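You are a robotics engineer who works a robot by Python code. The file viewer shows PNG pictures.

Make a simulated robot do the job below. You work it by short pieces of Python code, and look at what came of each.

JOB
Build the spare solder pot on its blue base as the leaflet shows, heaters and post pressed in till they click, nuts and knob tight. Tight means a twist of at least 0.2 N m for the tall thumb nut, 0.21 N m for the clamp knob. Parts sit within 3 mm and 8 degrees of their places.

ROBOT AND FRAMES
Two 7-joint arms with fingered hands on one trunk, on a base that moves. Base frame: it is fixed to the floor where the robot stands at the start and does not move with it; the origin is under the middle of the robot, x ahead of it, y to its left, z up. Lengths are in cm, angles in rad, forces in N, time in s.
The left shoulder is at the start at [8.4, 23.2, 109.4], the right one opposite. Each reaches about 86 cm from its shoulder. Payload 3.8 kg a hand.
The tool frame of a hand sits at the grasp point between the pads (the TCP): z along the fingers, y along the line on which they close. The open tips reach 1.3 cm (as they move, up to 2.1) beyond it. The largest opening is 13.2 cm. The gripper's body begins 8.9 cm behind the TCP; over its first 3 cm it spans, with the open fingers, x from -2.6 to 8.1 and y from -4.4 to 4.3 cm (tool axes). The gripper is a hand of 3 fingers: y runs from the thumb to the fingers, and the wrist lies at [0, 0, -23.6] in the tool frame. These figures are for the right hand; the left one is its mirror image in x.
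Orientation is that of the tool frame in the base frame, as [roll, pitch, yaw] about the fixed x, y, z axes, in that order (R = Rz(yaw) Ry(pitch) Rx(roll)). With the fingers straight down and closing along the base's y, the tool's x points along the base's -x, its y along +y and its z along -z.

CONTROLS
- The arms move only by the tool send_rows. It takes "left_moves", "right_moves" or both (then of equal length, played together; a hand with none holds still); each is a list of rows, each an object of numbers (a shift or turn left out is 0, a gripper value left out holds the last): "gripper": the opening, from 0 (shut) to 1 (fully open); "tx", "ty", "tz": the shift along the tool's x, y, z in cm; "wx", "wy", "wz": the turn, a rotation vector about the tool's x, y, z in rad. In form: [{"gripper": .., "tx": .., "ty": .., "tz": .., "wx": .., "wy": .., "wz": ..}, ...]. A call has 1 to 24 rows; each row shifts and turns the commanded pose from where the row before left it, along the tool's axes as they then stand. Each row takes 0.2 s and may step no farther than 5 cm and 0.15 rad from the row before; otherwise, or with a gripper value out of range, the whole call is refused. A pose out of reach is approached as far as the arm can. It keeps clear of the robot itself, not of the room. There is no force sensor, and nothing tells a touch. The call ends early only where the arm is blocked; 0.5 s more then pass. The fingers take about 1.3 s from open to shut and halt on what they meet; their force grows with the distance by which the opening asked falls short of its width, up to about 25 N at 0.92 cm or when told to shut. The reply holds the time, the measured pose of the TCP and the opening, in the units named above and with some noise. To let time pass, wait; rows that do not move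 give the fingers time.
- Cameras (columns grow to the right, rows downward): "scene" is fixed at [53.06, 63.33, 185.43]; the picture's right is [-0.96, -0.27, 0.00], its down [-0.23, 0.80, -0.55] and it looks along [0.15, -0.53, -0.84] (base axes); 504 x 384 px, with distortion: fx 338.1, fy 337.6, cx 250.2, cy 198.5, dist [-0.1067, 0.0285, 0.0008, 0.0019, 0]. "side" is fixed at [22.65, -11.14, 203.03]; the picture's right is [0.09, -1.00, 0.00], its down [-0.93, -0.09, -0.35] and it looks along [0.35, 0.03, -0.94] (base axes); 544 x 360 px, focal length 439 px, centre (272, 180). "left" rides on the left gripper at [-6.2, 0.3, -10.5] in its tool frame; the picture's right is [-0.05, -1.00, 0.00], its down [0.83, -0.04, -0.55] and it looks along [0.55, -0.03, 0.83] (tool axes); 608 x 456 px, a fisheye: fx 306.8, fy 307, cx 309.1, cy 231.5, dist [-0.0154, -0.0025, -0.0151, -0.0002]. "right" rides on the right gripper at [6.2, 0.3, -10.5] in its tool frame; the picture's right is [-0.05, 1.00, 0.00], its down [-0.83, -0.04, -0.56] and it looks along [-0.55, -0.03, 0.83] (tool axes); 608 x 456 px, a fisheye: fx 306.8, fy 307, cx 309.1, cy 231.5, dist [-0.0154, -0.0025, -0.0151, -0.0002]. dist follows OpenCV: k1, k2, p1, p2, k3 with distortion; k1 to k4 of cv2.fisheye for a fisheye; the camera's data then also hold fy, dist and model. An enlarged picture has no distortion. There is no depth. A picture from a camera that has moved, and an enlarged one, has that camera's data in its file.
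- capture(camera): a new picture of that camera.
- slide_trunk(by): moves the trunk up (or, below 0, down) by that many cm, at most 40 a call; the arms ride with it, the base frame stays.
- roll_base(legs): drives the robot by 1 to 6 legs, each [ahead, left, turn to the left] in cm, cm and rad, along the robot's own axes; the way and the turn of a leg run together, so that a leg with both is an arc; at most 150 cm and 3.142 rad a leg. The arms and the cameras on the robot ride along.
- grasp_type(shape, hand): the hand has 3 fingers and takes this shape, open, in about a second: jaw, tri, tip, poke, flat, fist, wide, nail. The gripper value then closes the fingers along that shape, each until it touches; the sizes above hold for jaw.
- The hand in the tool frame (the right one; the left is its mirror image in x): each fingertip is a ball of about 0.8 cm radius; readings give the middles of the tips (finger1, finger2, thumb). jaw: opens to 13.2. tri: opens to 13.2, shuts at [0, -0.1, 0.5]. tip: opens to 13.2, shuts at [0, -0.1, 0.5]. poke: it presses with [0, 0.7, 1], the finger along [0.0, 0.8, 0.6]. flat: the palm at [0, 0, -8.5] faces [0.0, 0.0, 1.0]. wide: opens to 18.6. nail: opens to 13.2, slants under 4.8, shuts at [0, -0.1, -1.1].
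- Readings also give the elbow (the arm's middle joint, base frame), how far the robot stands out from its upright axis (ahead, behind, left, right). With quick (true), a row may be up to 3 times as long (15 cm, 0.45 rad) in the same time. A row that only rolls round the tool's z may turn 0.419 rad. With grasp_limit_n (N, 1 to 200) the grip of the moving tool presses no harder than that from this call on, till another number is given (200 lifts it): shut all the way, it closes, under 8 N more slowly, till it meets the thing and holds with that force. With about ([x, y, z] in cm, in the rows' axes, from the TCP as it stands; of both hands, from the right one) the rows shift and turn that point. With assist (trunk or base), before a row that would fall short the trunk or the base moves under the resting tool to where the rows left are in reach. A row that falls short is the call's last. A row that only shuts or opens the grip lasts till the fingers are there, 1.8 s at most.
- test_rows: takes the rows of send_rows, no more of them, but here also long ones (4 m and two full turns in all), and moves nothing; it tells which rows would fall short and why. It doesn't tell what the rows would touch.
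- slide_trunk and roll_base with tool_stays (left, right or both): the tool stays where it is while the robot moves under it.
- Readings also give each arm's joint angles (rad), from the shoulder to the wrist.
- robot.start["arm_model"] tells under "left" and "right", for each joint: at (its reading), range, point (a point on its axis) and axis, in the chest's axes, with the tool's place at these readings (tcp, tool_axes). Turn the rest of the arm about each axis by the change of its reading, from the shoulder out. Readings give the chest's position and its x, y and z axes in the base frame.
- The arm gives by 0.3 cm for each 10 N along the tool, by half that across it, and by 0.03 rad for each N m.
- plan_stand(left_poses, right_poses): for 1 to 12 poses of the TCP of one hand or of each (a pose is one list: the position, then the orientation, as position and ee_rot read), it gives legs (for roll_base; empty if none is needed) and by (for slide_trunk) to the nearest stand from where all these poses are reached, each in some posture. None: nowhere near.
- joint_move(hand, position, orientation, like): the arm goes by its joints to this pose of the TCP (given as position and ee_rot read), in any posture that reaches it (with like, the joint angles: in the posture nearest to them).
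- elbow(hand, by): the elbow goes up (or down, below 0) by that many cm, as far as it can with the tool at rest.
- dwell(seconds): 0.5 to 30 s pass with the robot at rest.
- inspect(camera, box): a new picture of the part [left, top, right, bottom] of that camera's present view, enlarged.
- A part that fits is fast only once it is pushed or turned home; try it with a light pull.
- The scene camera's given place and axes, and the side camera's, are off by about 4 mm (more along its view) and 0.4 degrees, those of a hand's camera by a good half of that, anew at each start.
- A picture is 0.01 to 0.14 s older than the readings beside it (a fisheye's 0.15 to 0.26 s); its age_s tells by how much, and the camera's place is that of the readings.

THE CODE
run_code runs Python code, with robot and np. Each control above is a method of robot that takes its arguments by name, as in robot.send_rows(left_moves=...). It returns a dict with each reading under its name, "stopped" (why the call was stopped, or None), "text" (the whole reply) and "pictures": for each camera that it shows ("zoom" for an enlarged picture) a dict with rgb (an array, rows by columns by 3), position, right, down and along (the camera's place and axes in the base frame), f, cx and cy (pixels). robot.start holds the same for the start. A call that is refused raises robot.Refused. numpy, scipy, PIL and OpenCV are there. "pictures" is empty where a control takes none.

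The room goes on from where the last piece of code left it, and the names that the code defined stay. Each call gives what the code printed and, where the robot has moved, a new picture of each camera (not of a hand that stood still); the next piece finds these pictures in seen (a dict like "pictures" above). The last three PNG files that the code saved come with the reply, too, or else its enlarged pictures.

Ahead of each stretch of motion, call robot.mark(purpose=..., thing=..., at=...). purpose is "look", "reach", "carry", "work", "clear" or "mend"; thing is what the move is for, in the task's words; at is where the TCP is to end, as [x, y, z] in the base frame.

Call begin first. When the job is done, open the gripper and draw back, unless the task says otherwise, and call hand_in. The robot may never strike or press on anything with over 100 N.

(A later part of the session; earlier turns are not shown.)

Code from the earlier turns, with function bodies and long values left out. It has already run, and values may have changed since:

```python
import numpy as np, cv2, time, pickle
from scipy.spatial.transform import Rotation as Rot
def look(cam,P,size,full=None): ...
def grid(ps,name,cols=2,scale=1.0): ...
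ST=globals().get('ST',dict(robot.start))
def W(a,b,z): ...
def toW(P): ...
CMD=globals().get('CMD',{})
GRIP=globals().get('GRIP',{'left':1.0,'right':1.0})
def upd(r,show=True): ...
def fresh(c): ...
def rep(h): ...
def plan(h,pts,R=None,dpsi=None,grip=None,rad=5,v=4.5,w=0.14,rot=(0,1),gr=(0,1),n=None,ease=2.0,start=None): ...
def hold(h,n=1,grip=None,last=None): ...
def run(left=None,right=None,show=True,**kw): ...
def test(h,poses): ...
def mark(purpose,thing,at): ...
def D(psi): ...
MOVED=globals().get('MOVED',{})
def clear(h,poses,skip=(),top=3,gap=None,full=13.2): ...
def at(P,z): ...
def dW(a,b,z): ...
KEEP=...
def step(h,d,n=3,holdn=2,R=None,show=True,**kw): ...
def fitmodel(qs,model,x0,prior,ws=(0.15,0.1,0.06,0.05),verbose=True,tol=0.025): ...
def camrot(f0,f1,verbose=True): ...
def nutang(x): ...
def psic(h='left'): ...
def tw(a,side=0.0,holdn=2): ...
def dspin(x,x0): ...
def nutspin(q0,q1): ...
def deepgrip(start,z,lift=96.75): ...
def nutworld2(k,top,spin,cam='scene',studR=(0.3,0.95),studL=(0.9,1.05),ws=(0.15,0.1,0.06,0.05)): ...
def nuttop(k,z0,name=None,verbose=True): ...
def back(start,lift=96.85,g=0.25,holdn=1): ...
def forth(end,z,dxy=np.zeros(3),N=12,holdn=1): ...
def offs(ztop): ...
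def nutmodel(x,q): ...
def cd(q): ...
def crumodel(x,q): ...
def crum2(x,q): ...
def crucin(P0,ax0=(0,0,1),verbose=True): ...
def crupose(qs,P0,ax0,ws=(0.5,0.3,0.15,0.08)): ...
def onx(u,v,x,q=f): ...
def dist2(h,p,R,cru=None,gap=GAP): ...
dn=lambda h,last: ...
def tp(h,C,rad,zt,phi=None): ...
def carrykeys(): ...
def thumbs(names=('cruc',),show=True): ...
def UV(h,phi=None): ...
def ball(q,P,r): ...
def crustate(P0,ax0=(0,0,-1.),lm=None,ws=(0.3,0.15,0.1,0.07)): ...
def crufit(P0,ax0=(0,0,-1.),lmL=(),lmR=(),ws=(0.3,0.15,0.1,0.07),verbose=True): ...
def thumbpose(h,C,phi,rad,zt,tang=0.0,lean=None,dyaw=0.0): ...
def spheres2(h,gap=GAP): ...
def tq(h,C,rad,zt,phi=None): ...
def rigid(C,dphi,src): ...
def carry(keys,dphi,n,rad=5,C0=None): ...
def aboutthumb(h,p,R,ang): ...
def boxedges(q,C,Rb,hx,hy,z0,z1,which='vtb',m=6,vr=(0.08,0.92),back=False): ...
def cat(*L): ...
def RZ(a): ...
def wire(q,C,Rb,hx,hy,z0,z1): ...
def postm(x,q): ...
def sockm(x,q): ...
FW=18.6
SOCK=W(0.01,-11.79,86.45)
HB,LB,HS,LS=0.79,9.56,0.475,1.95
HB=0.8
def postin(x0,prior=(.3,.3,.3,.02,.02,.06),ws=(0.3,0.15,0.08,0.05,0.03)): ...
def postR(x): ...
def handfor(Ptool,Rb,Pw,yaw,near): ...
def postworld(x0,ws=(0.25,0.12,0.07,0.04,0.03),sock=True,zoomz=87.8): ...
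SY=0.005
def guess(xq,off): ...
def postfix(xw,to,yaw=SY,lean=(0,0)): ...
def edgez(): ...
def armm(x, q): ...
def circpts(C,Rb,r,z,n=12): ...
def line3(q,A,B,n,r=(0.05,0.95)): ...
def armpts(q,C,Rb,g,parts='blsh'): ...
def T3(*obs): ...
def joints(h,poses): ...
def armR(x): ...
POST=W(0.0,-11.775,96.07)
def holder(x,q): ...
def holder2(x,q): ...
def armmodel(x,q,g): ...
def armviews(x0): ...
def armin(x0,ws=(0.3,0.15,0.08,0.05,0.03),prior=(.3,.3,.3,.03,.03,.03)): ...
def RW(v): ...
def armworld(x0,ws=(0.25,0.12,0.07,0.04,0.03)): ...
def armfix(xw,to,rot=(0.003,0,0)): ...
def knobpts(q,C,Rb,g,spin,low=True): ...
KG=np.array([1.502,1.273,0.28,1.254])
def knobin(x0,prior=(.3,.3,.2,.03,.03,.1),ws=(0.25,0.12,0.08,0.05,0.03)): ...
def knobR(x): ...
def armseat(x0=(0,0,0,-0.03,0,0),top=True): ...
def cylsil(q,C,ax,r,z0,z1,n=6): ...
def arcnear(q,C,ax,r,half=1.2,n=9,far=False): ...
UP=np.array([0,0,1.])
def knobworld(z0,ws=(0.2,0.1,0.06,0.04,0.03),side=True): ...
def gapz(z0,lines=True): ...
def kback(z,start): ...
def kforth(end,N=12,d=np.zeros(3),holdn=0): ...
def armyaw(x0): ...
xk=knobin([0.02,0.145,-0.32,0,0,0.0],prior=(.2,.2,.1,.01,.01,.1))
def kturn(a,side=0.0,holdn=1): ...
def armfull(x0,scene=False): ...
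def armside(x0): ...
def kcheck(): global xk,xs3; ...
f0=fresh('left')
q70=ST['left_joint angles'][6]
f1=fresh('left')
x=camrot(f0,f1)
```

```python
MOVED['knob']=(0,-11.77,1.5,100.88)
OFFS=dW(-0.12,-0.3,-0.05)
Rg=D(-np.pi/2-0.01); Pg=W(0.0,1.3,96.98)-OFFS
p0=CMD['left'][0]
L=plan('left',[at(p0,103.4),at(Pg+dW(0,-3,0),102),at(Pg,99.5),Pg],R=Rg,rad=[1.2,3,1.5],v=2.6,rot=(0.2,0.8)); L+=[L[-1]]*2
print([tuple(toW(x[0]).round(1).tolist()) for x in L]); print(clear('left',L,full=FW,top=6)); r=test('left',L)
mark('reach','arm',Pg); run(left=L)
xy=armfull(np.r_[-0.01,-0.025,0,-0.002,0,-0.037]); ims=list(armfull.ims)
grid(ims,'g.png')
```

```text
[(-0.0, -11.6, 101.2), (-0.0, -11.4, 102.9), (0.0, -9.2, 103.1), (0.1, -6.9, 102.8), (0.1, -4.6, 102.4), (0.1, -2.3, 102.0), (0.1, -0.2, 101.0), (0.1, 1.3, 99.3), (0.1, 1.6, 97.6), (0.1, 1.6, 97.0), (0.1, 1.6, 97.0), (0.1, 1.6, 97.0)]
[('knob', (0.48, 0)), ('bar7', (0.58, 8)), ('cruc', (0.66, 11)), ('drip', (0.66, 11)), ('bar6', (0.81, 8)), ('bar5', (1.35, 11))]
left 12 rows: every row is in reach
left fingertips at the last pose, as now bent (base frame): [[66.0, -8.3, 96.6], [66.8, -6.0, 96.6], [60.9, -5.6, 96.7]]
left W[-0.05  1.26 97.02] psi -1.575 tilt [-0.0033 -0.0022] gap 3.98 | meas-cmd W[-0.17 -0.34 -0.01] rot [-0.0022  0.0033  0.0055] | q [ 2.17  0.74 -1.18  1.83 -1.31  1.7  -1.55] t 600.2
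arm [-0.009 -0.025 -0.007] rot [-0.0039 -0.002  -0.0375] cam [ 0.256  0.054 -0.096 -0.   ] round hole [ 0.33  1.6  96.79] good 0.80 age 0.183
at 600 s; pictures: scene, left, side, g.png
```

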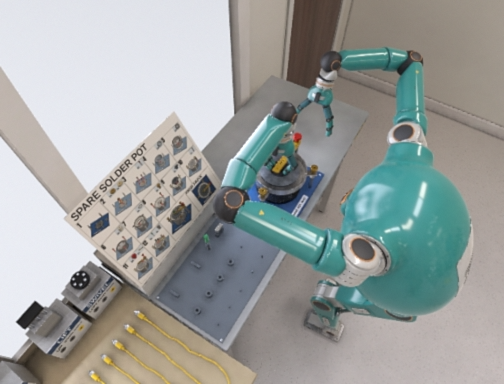

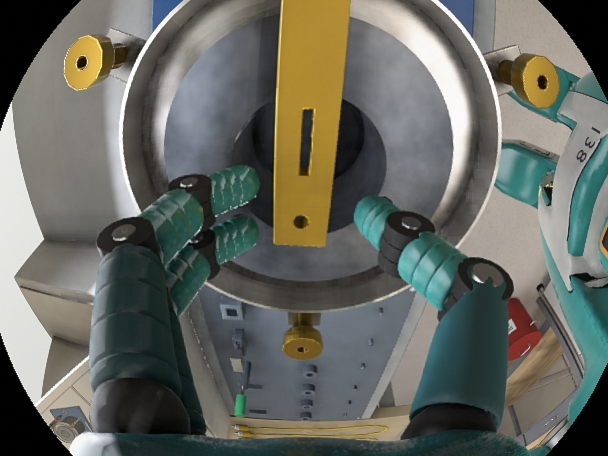

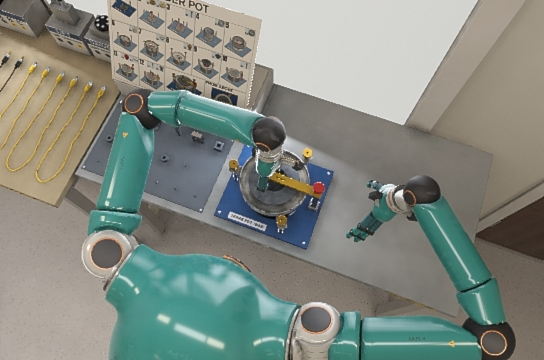

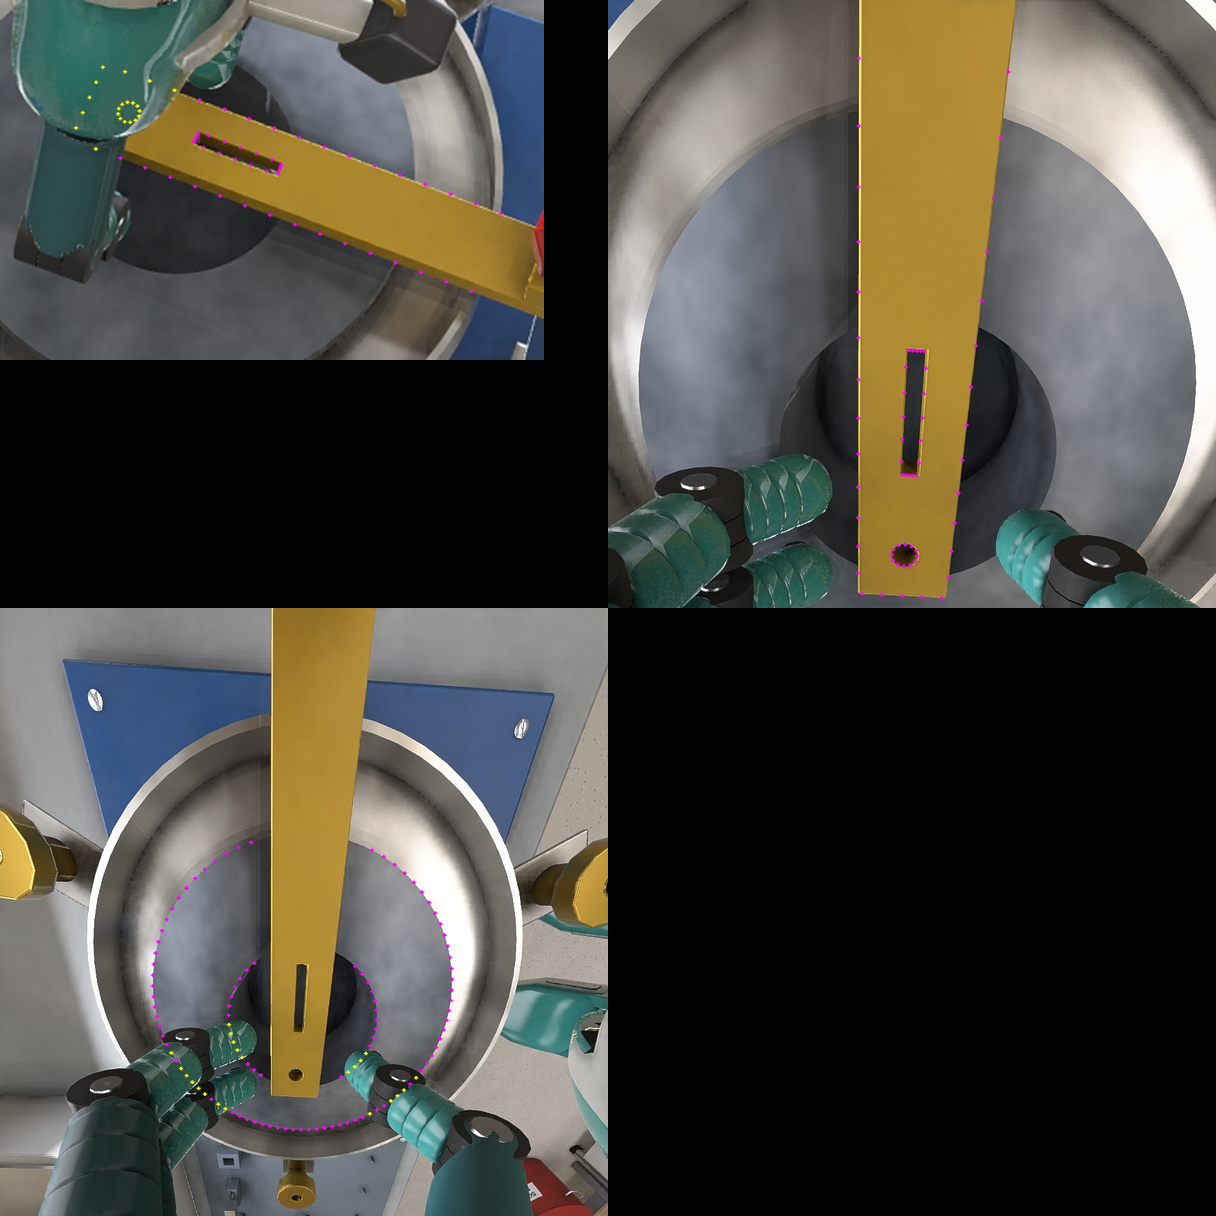

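```python
pA=CMD['left'][0].copy()
mark('work','arm',pA+dW(-1.25,0,0))
step('left',dW(-1.25,0,0),n=5,holdn=2)
print(ST['left_fingertips'])
xy=armfull(np.r_[-0.01,-0.025,0,-0.002,0,-0.018])
grid(armfull.ims[:2],'g.png')
```

```text
left W[-1.08  1.32 97.1 ] psi -1.575 tilt [ 0.001  -0.0024] gap 4.01 | meas-cmd W[ 0.05 -0.28  0.07] rot [-0.0024 -0.001   0.0055] | q [ 2.17  0.74 -1.17  1.87 -1.3   1.7  -1.51] t 602.1
[[-1.25, 2.94, 0.55], [1.18, 2.89, 0.52], [-0.04, -2.92, 0.34]]
arm [-0.011 -0.027 -0.015] rot [-0.0046  0.0042 -0.025 ] cam [-0.048 -0.095 -0.112  0.   ] round hole [ 0.17  1.6  96.77] good 0.82 age 0.168
at 602 s; pictures: scene, left, side, g.png
```

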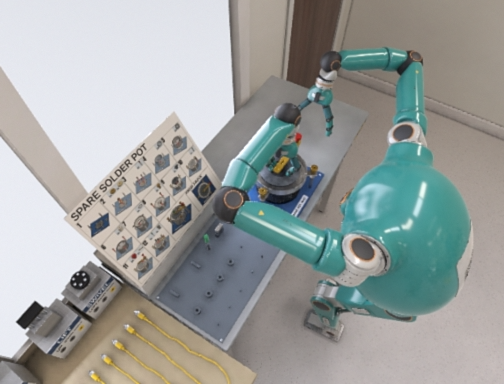

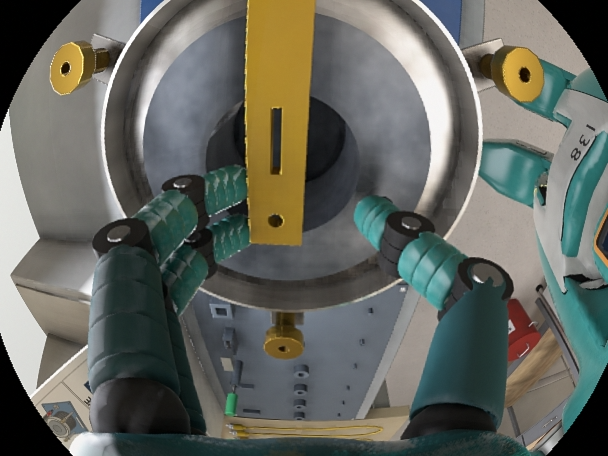

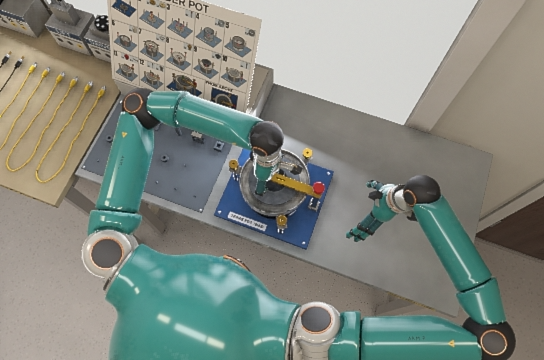

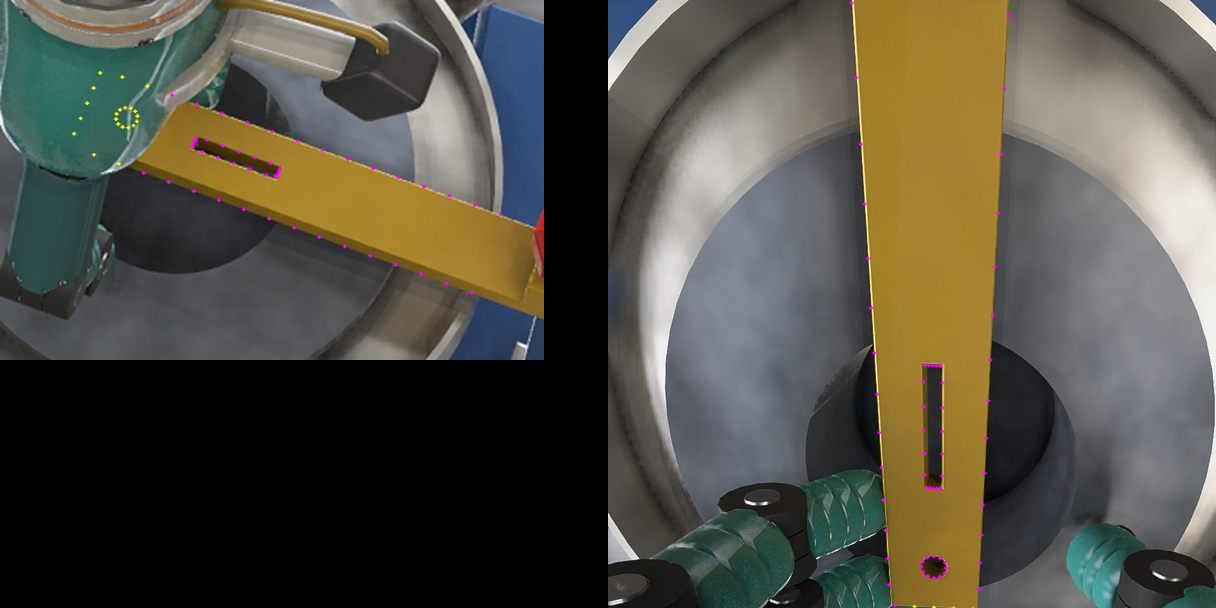

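```python
step('left',dW(-0.4,0,0),n=3,holdn=2)
print(ST['left_fingertips'])
xy=armfull(np.r_[-0.01,-0.025,0,-0.002,0,-0.008])
def postside():
    fresh('side'); fresh('right'); qs=[dict(look('right',at(POST,92),12),fixvis={},k=0),dict(look('side',at(POST,90),9),fixvis={},k=1)]
    def m(x,q):
        d=dW(*x[4:7]) if q['cam']=='right' else 0; Rb=Rot.from_rotvec(dW(-x[1],x[0],0)).as_matrix()@RZ(x[2]); C=at(POST,86.5+x[3])+Rb@[0,0,LB]-d
        return cat(boxedges(q,C,Rb,HB-.008,HB-.008,-LB,-0.8 if q['k']==0 else -4,'vb',14),boxedges(q,at(SOCK,0)-d,RZ(SY),1.28,1.28,84.88,SOCK[2]-0.02,'vtb',3))
    x=fitmodel(qs,m,[0,0,0.012,0,0.05,0.05,-0.05],[.02,.02,.03,.1,.15,.15,.15],ws=(0.15,0.1,0.06,0.04),verbose=False); postside.ims=list(fitmodel.imgs)
    print('post lean',x[:2].round(4),'yaw %.3f dz %.3f good %.2f'%(x[2],x[3],fitmodel.good)); return x
postside()
grid(armfull.ims[:2]+postside.ims,'g.png')
```

```text
left W[-1.22  1.31 97.04] psi -1.575 tilt [ 0.0032 -0.0019] gap 4.03 | meas-cmd W[ 0.31 -0.29  0.01] rot [-0.0019 -0.0032  0.0055] | q [ 2.17  0.74 -1.17  1.88 -1.31  1.7  -1.5 ] t 603.3
[[-1.24, 2.83, 0.58], [1.19, 2.87, 0.56], [-0.04, -2.92, 0.34]]
arm [-0.016 -0.024 -0.014] rot [-0.0039  0.003  -0.0154] cam [ 0.159 -0.093 -0.18  -0.001] round hole [ 0.03  1.6  96.78] good 0.84 age 0.186
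post lean [-0.0031 -0.0013] yaw 0.065 dz -0.020 good 0.85
at 603 s; pictures: scene, side, g.png
```

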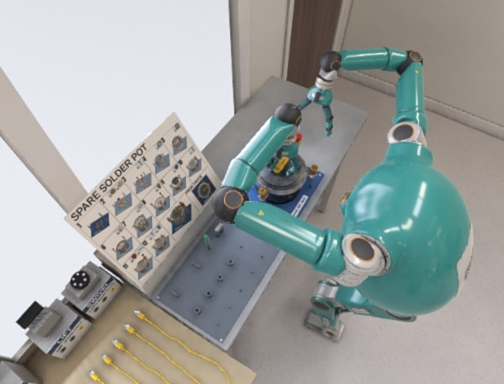

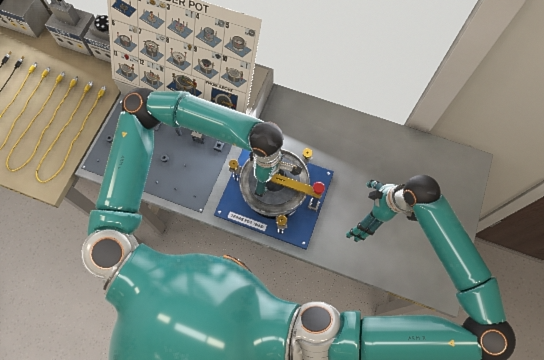

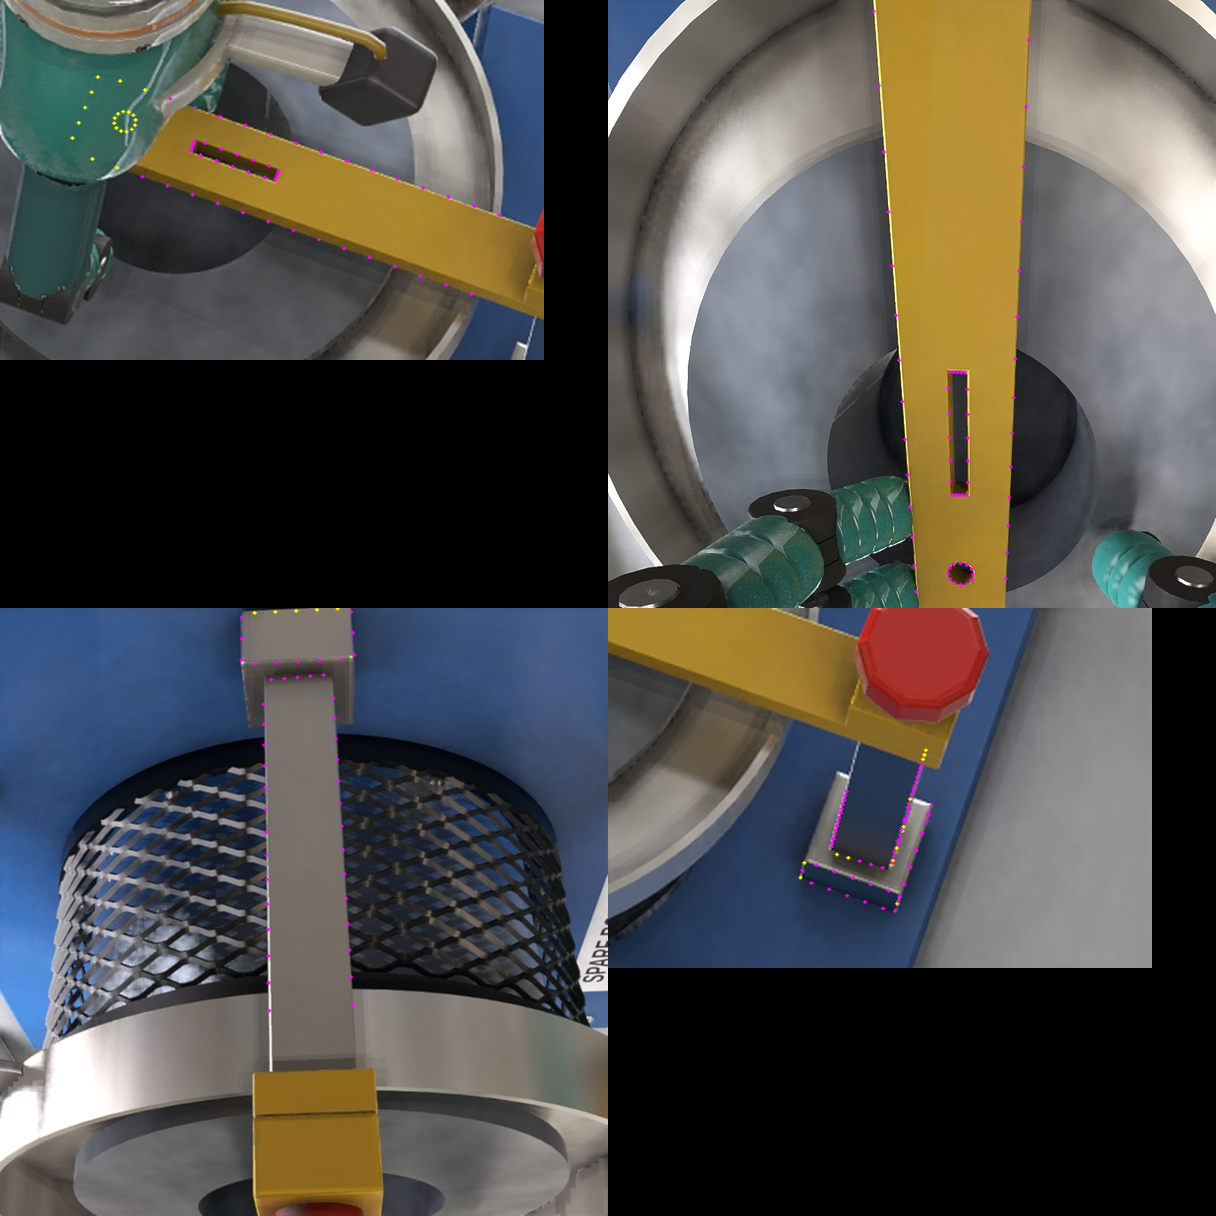

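```python
mark('clear','arm',pA)
step('left',pA+dW(0.1,0,0)-CMD['left'][0],n=4,holdn=2)
xy=armfull(np.r_[-0.01,-0.025,0,-0.002,0,-0.03])
postside()
grid(armfull.ims[:2]+postside.ims,'g.png')
```

```text
left W[ 0.11  1.38 97.03] psi -1.577 tilt [-0.0018 -0.0005] gap 3.93 | meas-cmd W[-0.11 -0.22  0.  ] rot [-0.0005  0.0018  0.0035] | q [ 2.16  0.74 -1.17  1.83 -1.32  1.7  -1.55] t 605.0
arm [ 0.002 -0.026 -0.009] rot [-0.0038  0.0014 -0.0315] cam [ 0.012  0.027 -0.083  0.001] round hole [ 0.26  1.6  96.79] good 0.80 age 0.171
post lean [-0.0021 -0.0009] yaw 0.067 dz -0.012 good 0.88
at 605 s; pictures: scene, left, side, g.png
```

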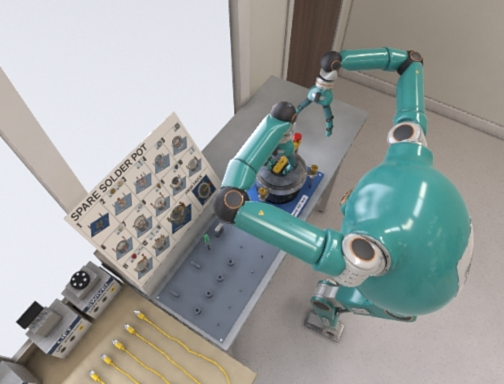

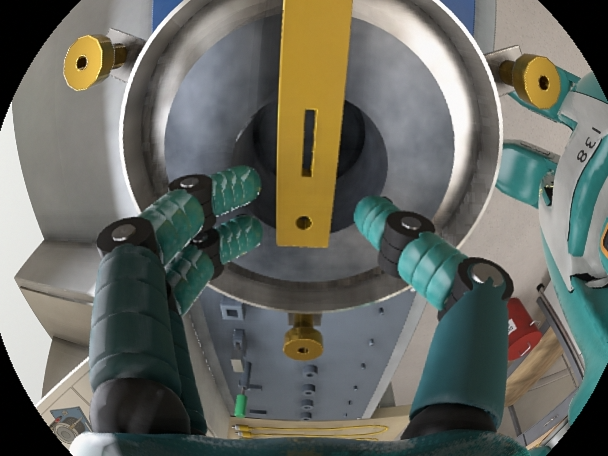

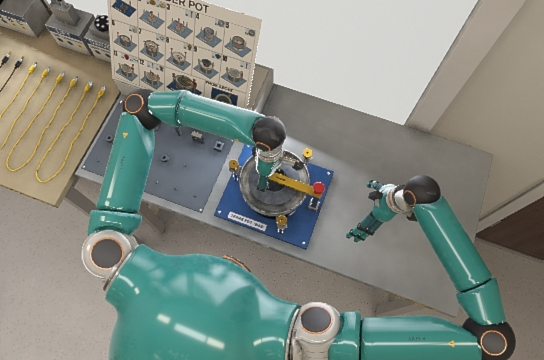

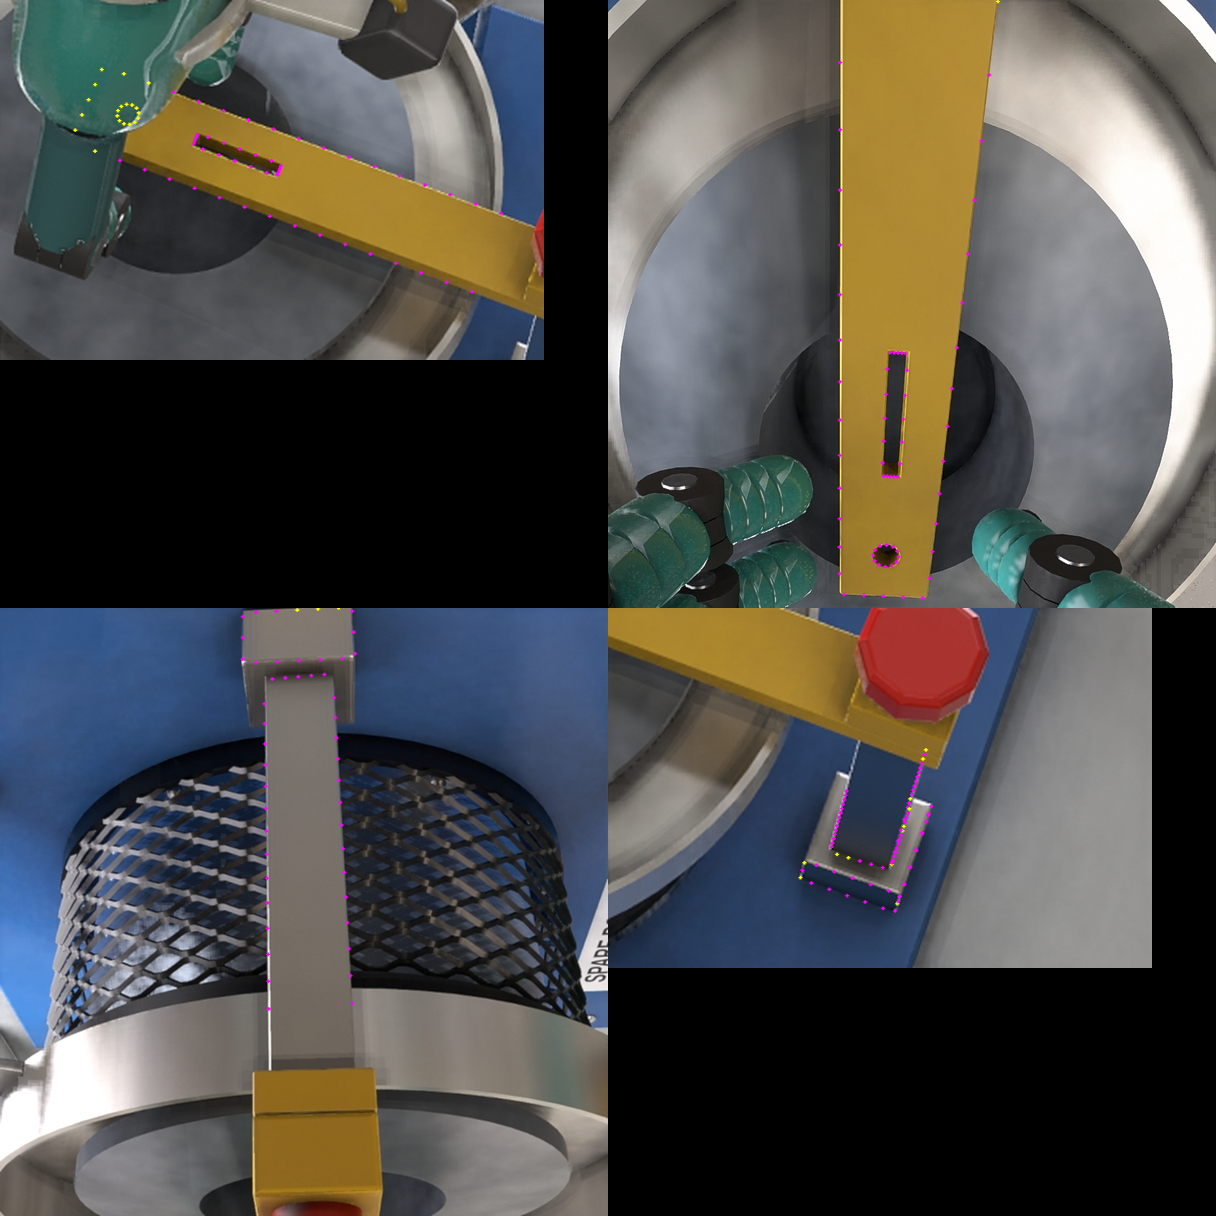

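```python
def knobspin(s0=0.247):
    for c in('side','scene','right'): fresh(c)
    qs=[look('side',at(POST,100.3),5),look('scene',at(POST,100.3),6)]
    x=fitmodel(qs,lambda x,q:knobpts(q,W(*x[:3]),RZ(0),KG,x[3]),[0,-11.77,100.85,s0],[.05,.05,.1,.1],ws=(0.15,0.1,0.06,0.04),verbose=False); knobspin.ims=list(fitmodel.imgs)
    print('knob top',x[:3].round(2),'angle %.3f good %.2f'%(x[3],fitmodel.good)); return x
knobspin()
KEEP['probeS']=look('side',W(7.6,33,89),9); KEEP['probeC']=look('scene',W(7.6,33,89),9); KEEP['skimS']=look('side',W(7.5,26.6,87),6); KEEP['skimC']=look('scene',W(7.5,26.6,87),7)
grid(knobspin.ims+[look('right',at(POST,98.8),5)],'a.png',cols=3)
grid([KEEP[k] for k in('probeS','probeC','skimS','skimC','probe4','probe5','skim5','skim6','skim4')],'g.png',cols=3)
```

```text
knob top [  0.   -11.79 100.83] angle 0.270 good 0.93
at 605 s; pictures: a.png, g.png
```

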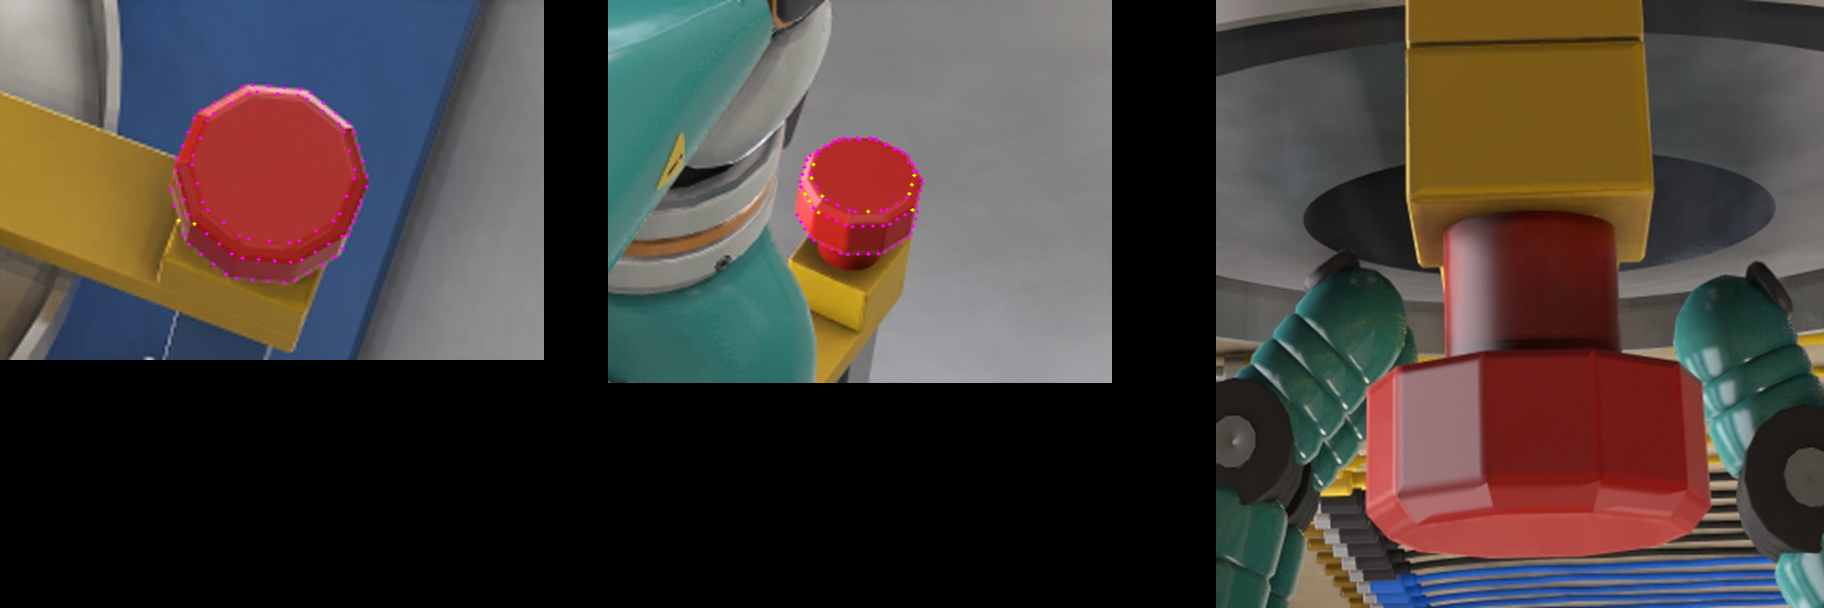

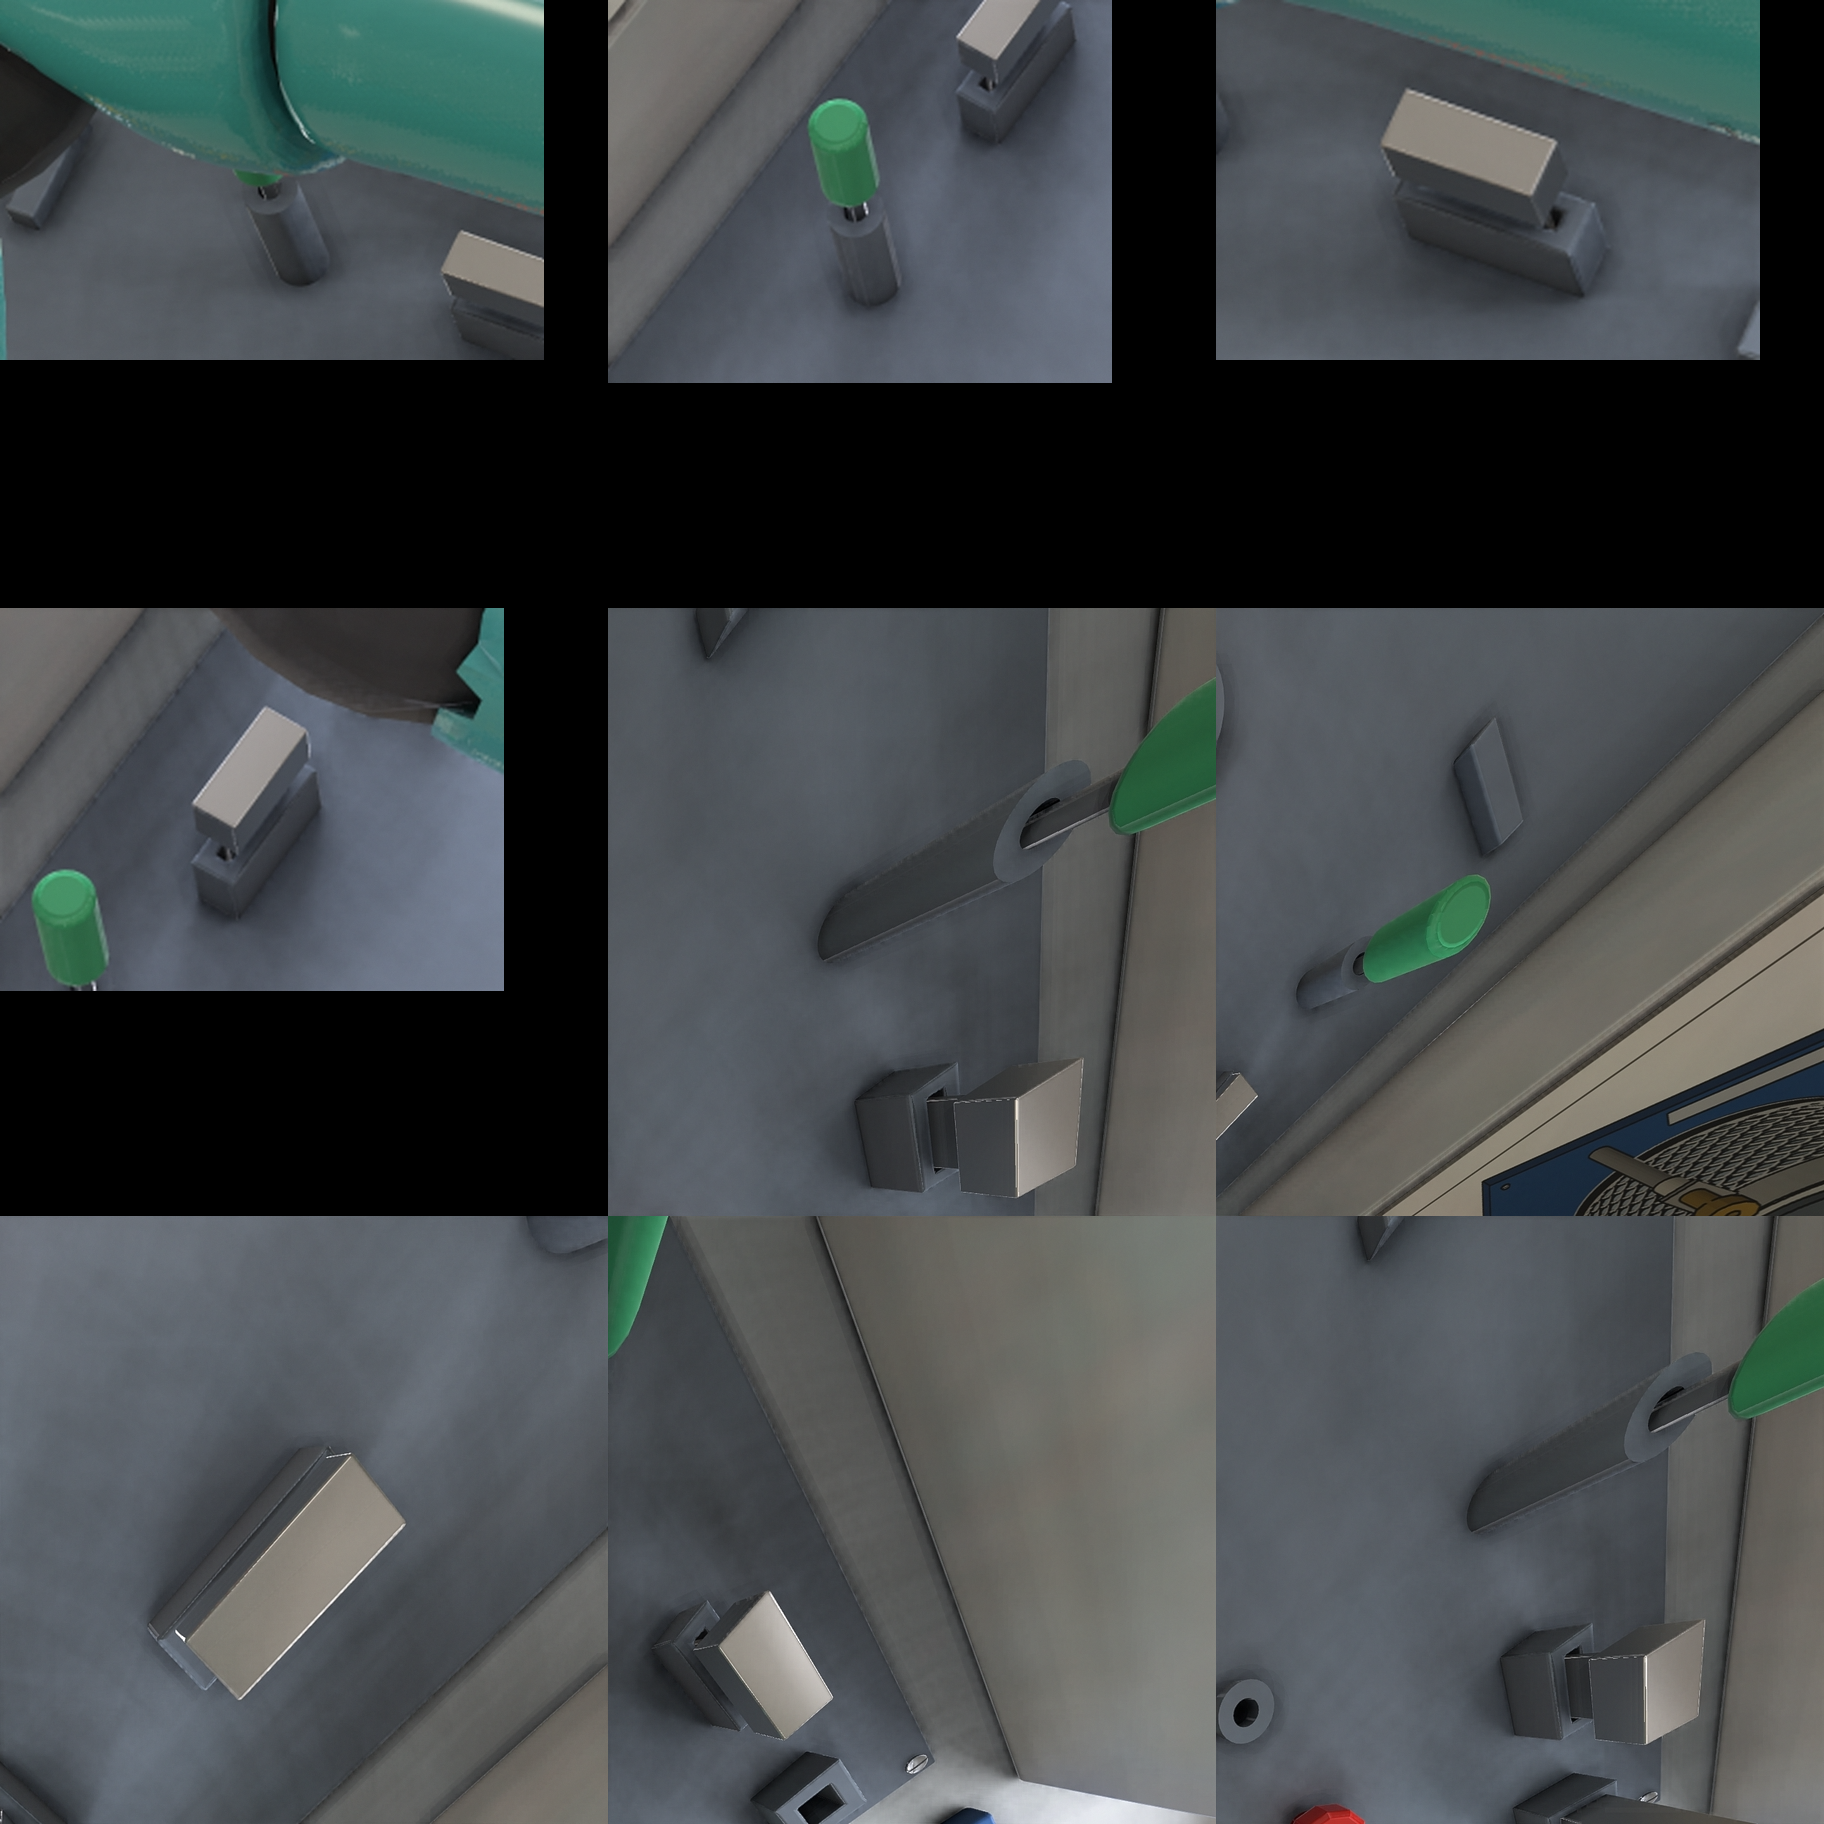

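```python
mark('work','arm',pA+dW(-1.7,0,0))
step('left',pA+dW(-1.7,0,0)-CMD['left'][0],n=5,holdn=2)
xy=armfull(np.r_[-0.01,-0.025,0,-0.002,0,-0.014])
upd(robot.dwell(seconds=2.0)); rep('left')
xy=armfull(xy)
```

```text
left W[-1.45  1.33 96.98] psi -1.574 tilt [ 0.002  -0.0026] gap 4.19 | meas-cmd W[ 0.13 -0.27 -0.05] rot [-0.0026 -0.0019  0.0065] | q [ 2.17  0.74 -1.16  1.88 -1.31  1.7  -1.49] t 606.9
arm [-0.022 -0.02  -0.016] rot [-0.0051  0.0027 -0.0153] cam [ 0.073 -0.018 -0.108  0.002] round hole [ 0.02  1.61 96.77] good 0.83 age 0.173
left W[-1.31  1.36 97.07] psi -1.572 tilt [ 0.0027 -0.0039] gap 3.94 | meas-cmd W[ 0.27 -0.24  0.04] rot [-0.0039 -0.0026  0.0085] | q [ 2.16  0.74 -1.16  1.88 -1.31  1.7  -1.5 ] t 608.9
arm [-0.025 -0.023 -0.024] rot [-0.0026  0.0058 -0.0055] cam [ 0.022  0.056 -0.052  0.001] round hole [-0.11  1.6  96.79] good 0.84 age 0.175
at 609 s; pictures: scene, left, side, 2347_zoom.png, 2348_zoom.png, 2349_zoom.png
```

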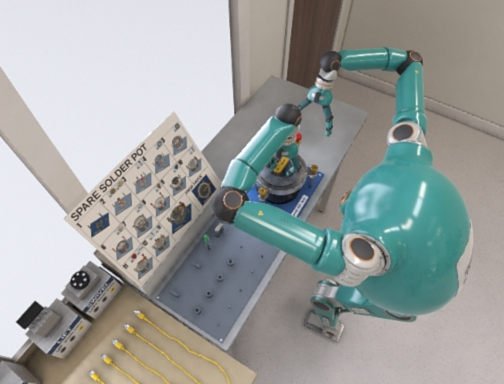

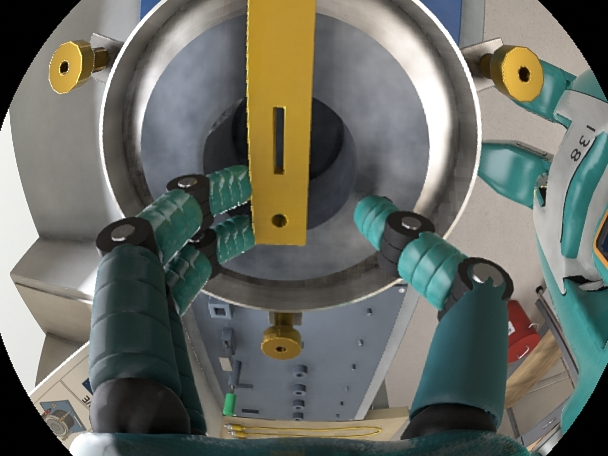

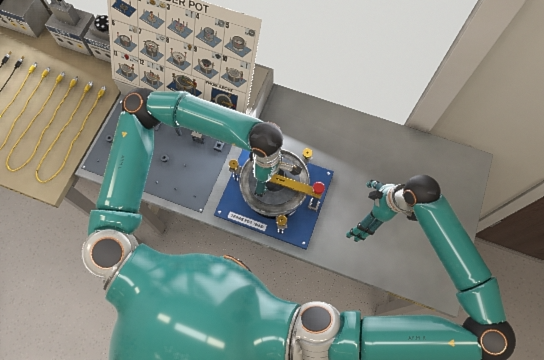

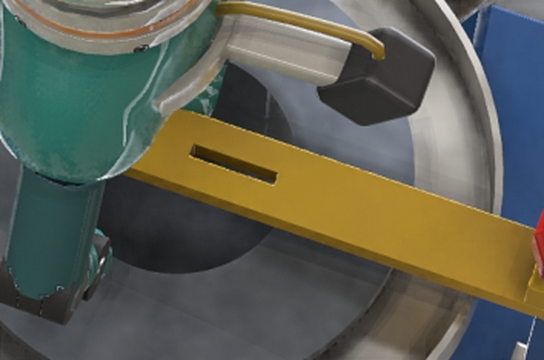

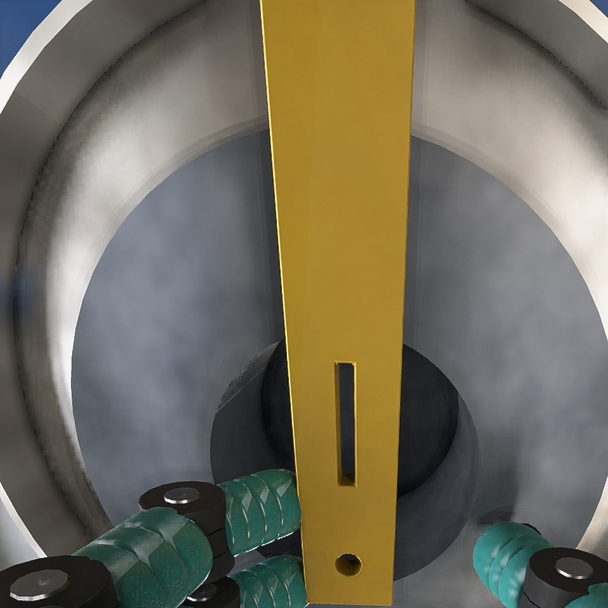

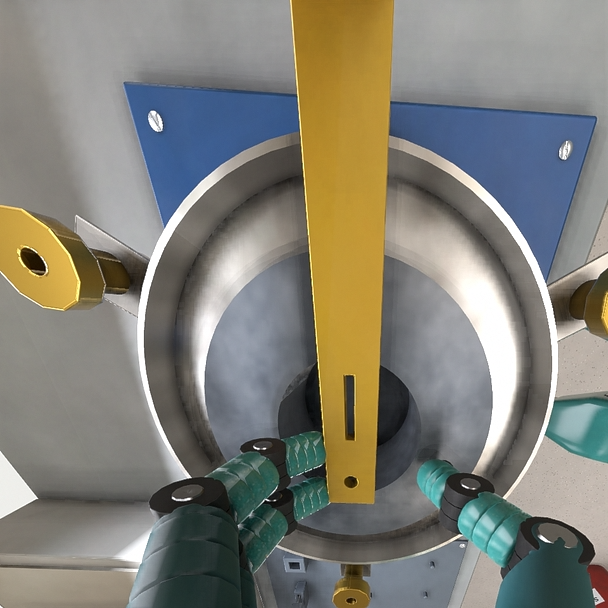

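```python
def probepts(q,T,ax,g,rod=(0.1,1.0),parts='tsbr',ns=6):
    """T: middle of the top; ax: up; g: handle r, length, rod r"""
    r,l,rr=g; L=[]
    if 't' in parts: L.append(arcnear(q,T-ax*0.1,ax,r-0.04,1.3,9,far=True))
    if 's' in parts: L.append(cylsil(q,T,ax,r,-l+0.25,-0.3,ns))
    if 'b' in parts: L.append(arcnear(q,T-ax*(l-0.06),ax,r-0.02,1.2,9))
    if 'r' in parts: L.append(cylsil(q,T,ax,rr,-l-rod[1],-l-rod[0],ns))
    return cat(*L)
qs=[dict(KEEP['probeC'],k=0),dict(KEEP['probe5'],k=1),dict(KEEP['probe4'],k=2),dict(KEEP['probeS'],k=3)]
def m(x,q):
    ax=RW([x[3],x[4],0])@UP; k=q['k']; d=0 if k in(0,3) else dW(*x[8+3*(k-1):11+3*(k-1)]); T=W(*x[:3])-d; H=W(7.5,32.7,x[14])+dW(x[15],x[16],0)-d
    return cat(probepts(q,T,ax,x[5:8],(0.7,1.1),['tsbr','tsb','sbr','br'][k]),circpts(H,np.eye(3),x[17],0,14))
xp=fitmodel(qs,m,np.r_[7.62,33.04,92.48,-0.04,0.015,0.7,3.0,0.25,[0]*6,88.3,0,0.1,0.7],[.15,.15,.15,.03,.03,.05,.3,.04]+[.15]*6+[.3,.15,.15,.08],ws=(0.3,0.2,0.12,0.07,0.04),tol=0.04)
ims=list(fitmodel.imgs)
qs=[dict(KEEP[k],k=i,fixvis={}) for i,k in enumerate(('skimS','skimC','skim5','skim6','skim4','skim2'))]
def m(x,q):
    k=q['k']; d=0 if k<2 else dW(*x[9+3*(k-2):12+3*(k-2)]); return boxedges(q,W(*x[:3])-d,RW([x[3],x[4],0])@RZ(x[5]),x[6],x[7],-x[8],0,'vTb',5)
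xs_=fitmodel(qs,m,np.r_[7.5,26.6,88.7,0,0,0,0.6,1.5,1.2,[0]*12],[.2,.2,.2,.05,.03,.05,.08,.1,.2]+[.15]*12,ws=(0.3,0.2,0.12,0.07,0.04),tol=0.04)
grid(ims[:3]+fitmodel.imgs,'g.png',cols=3)
```

```text
fit good 75/182 x [ 7.601 33.222 92.498 -0.042  0.049  0.615  2.979  0.233 -0.091  0.068  0.116 -0.026  0.167 -0.014 88.363 -0.16   0.038  0.681] sd [0.021 0.014 0.132 0.004 0.005 0.006 0.133 0.003 0.024 0.051 0.106 0.085 0.032 0.083 0.012 0.007 0.005 0.004]
fit good 249/250 x [ 7.387 26.709 88.666 -0.009 -0.023  0.001  0.588  1.487  1.38  -0.128  0.007 -0.044 -0.005  0.015 -0.013 -0.204 -0.028 -0.242  0.019  0.016  0.002] sd [0.003 0.002 0.005 0.002 0.002 0.001 0.001 0.002 0.005 0.008 0.004 0.033 0.008 0.008 0.018 0.026 0.022 0.027 0.033 0.004 0.023]
at 609 s; pictures: g.png
```

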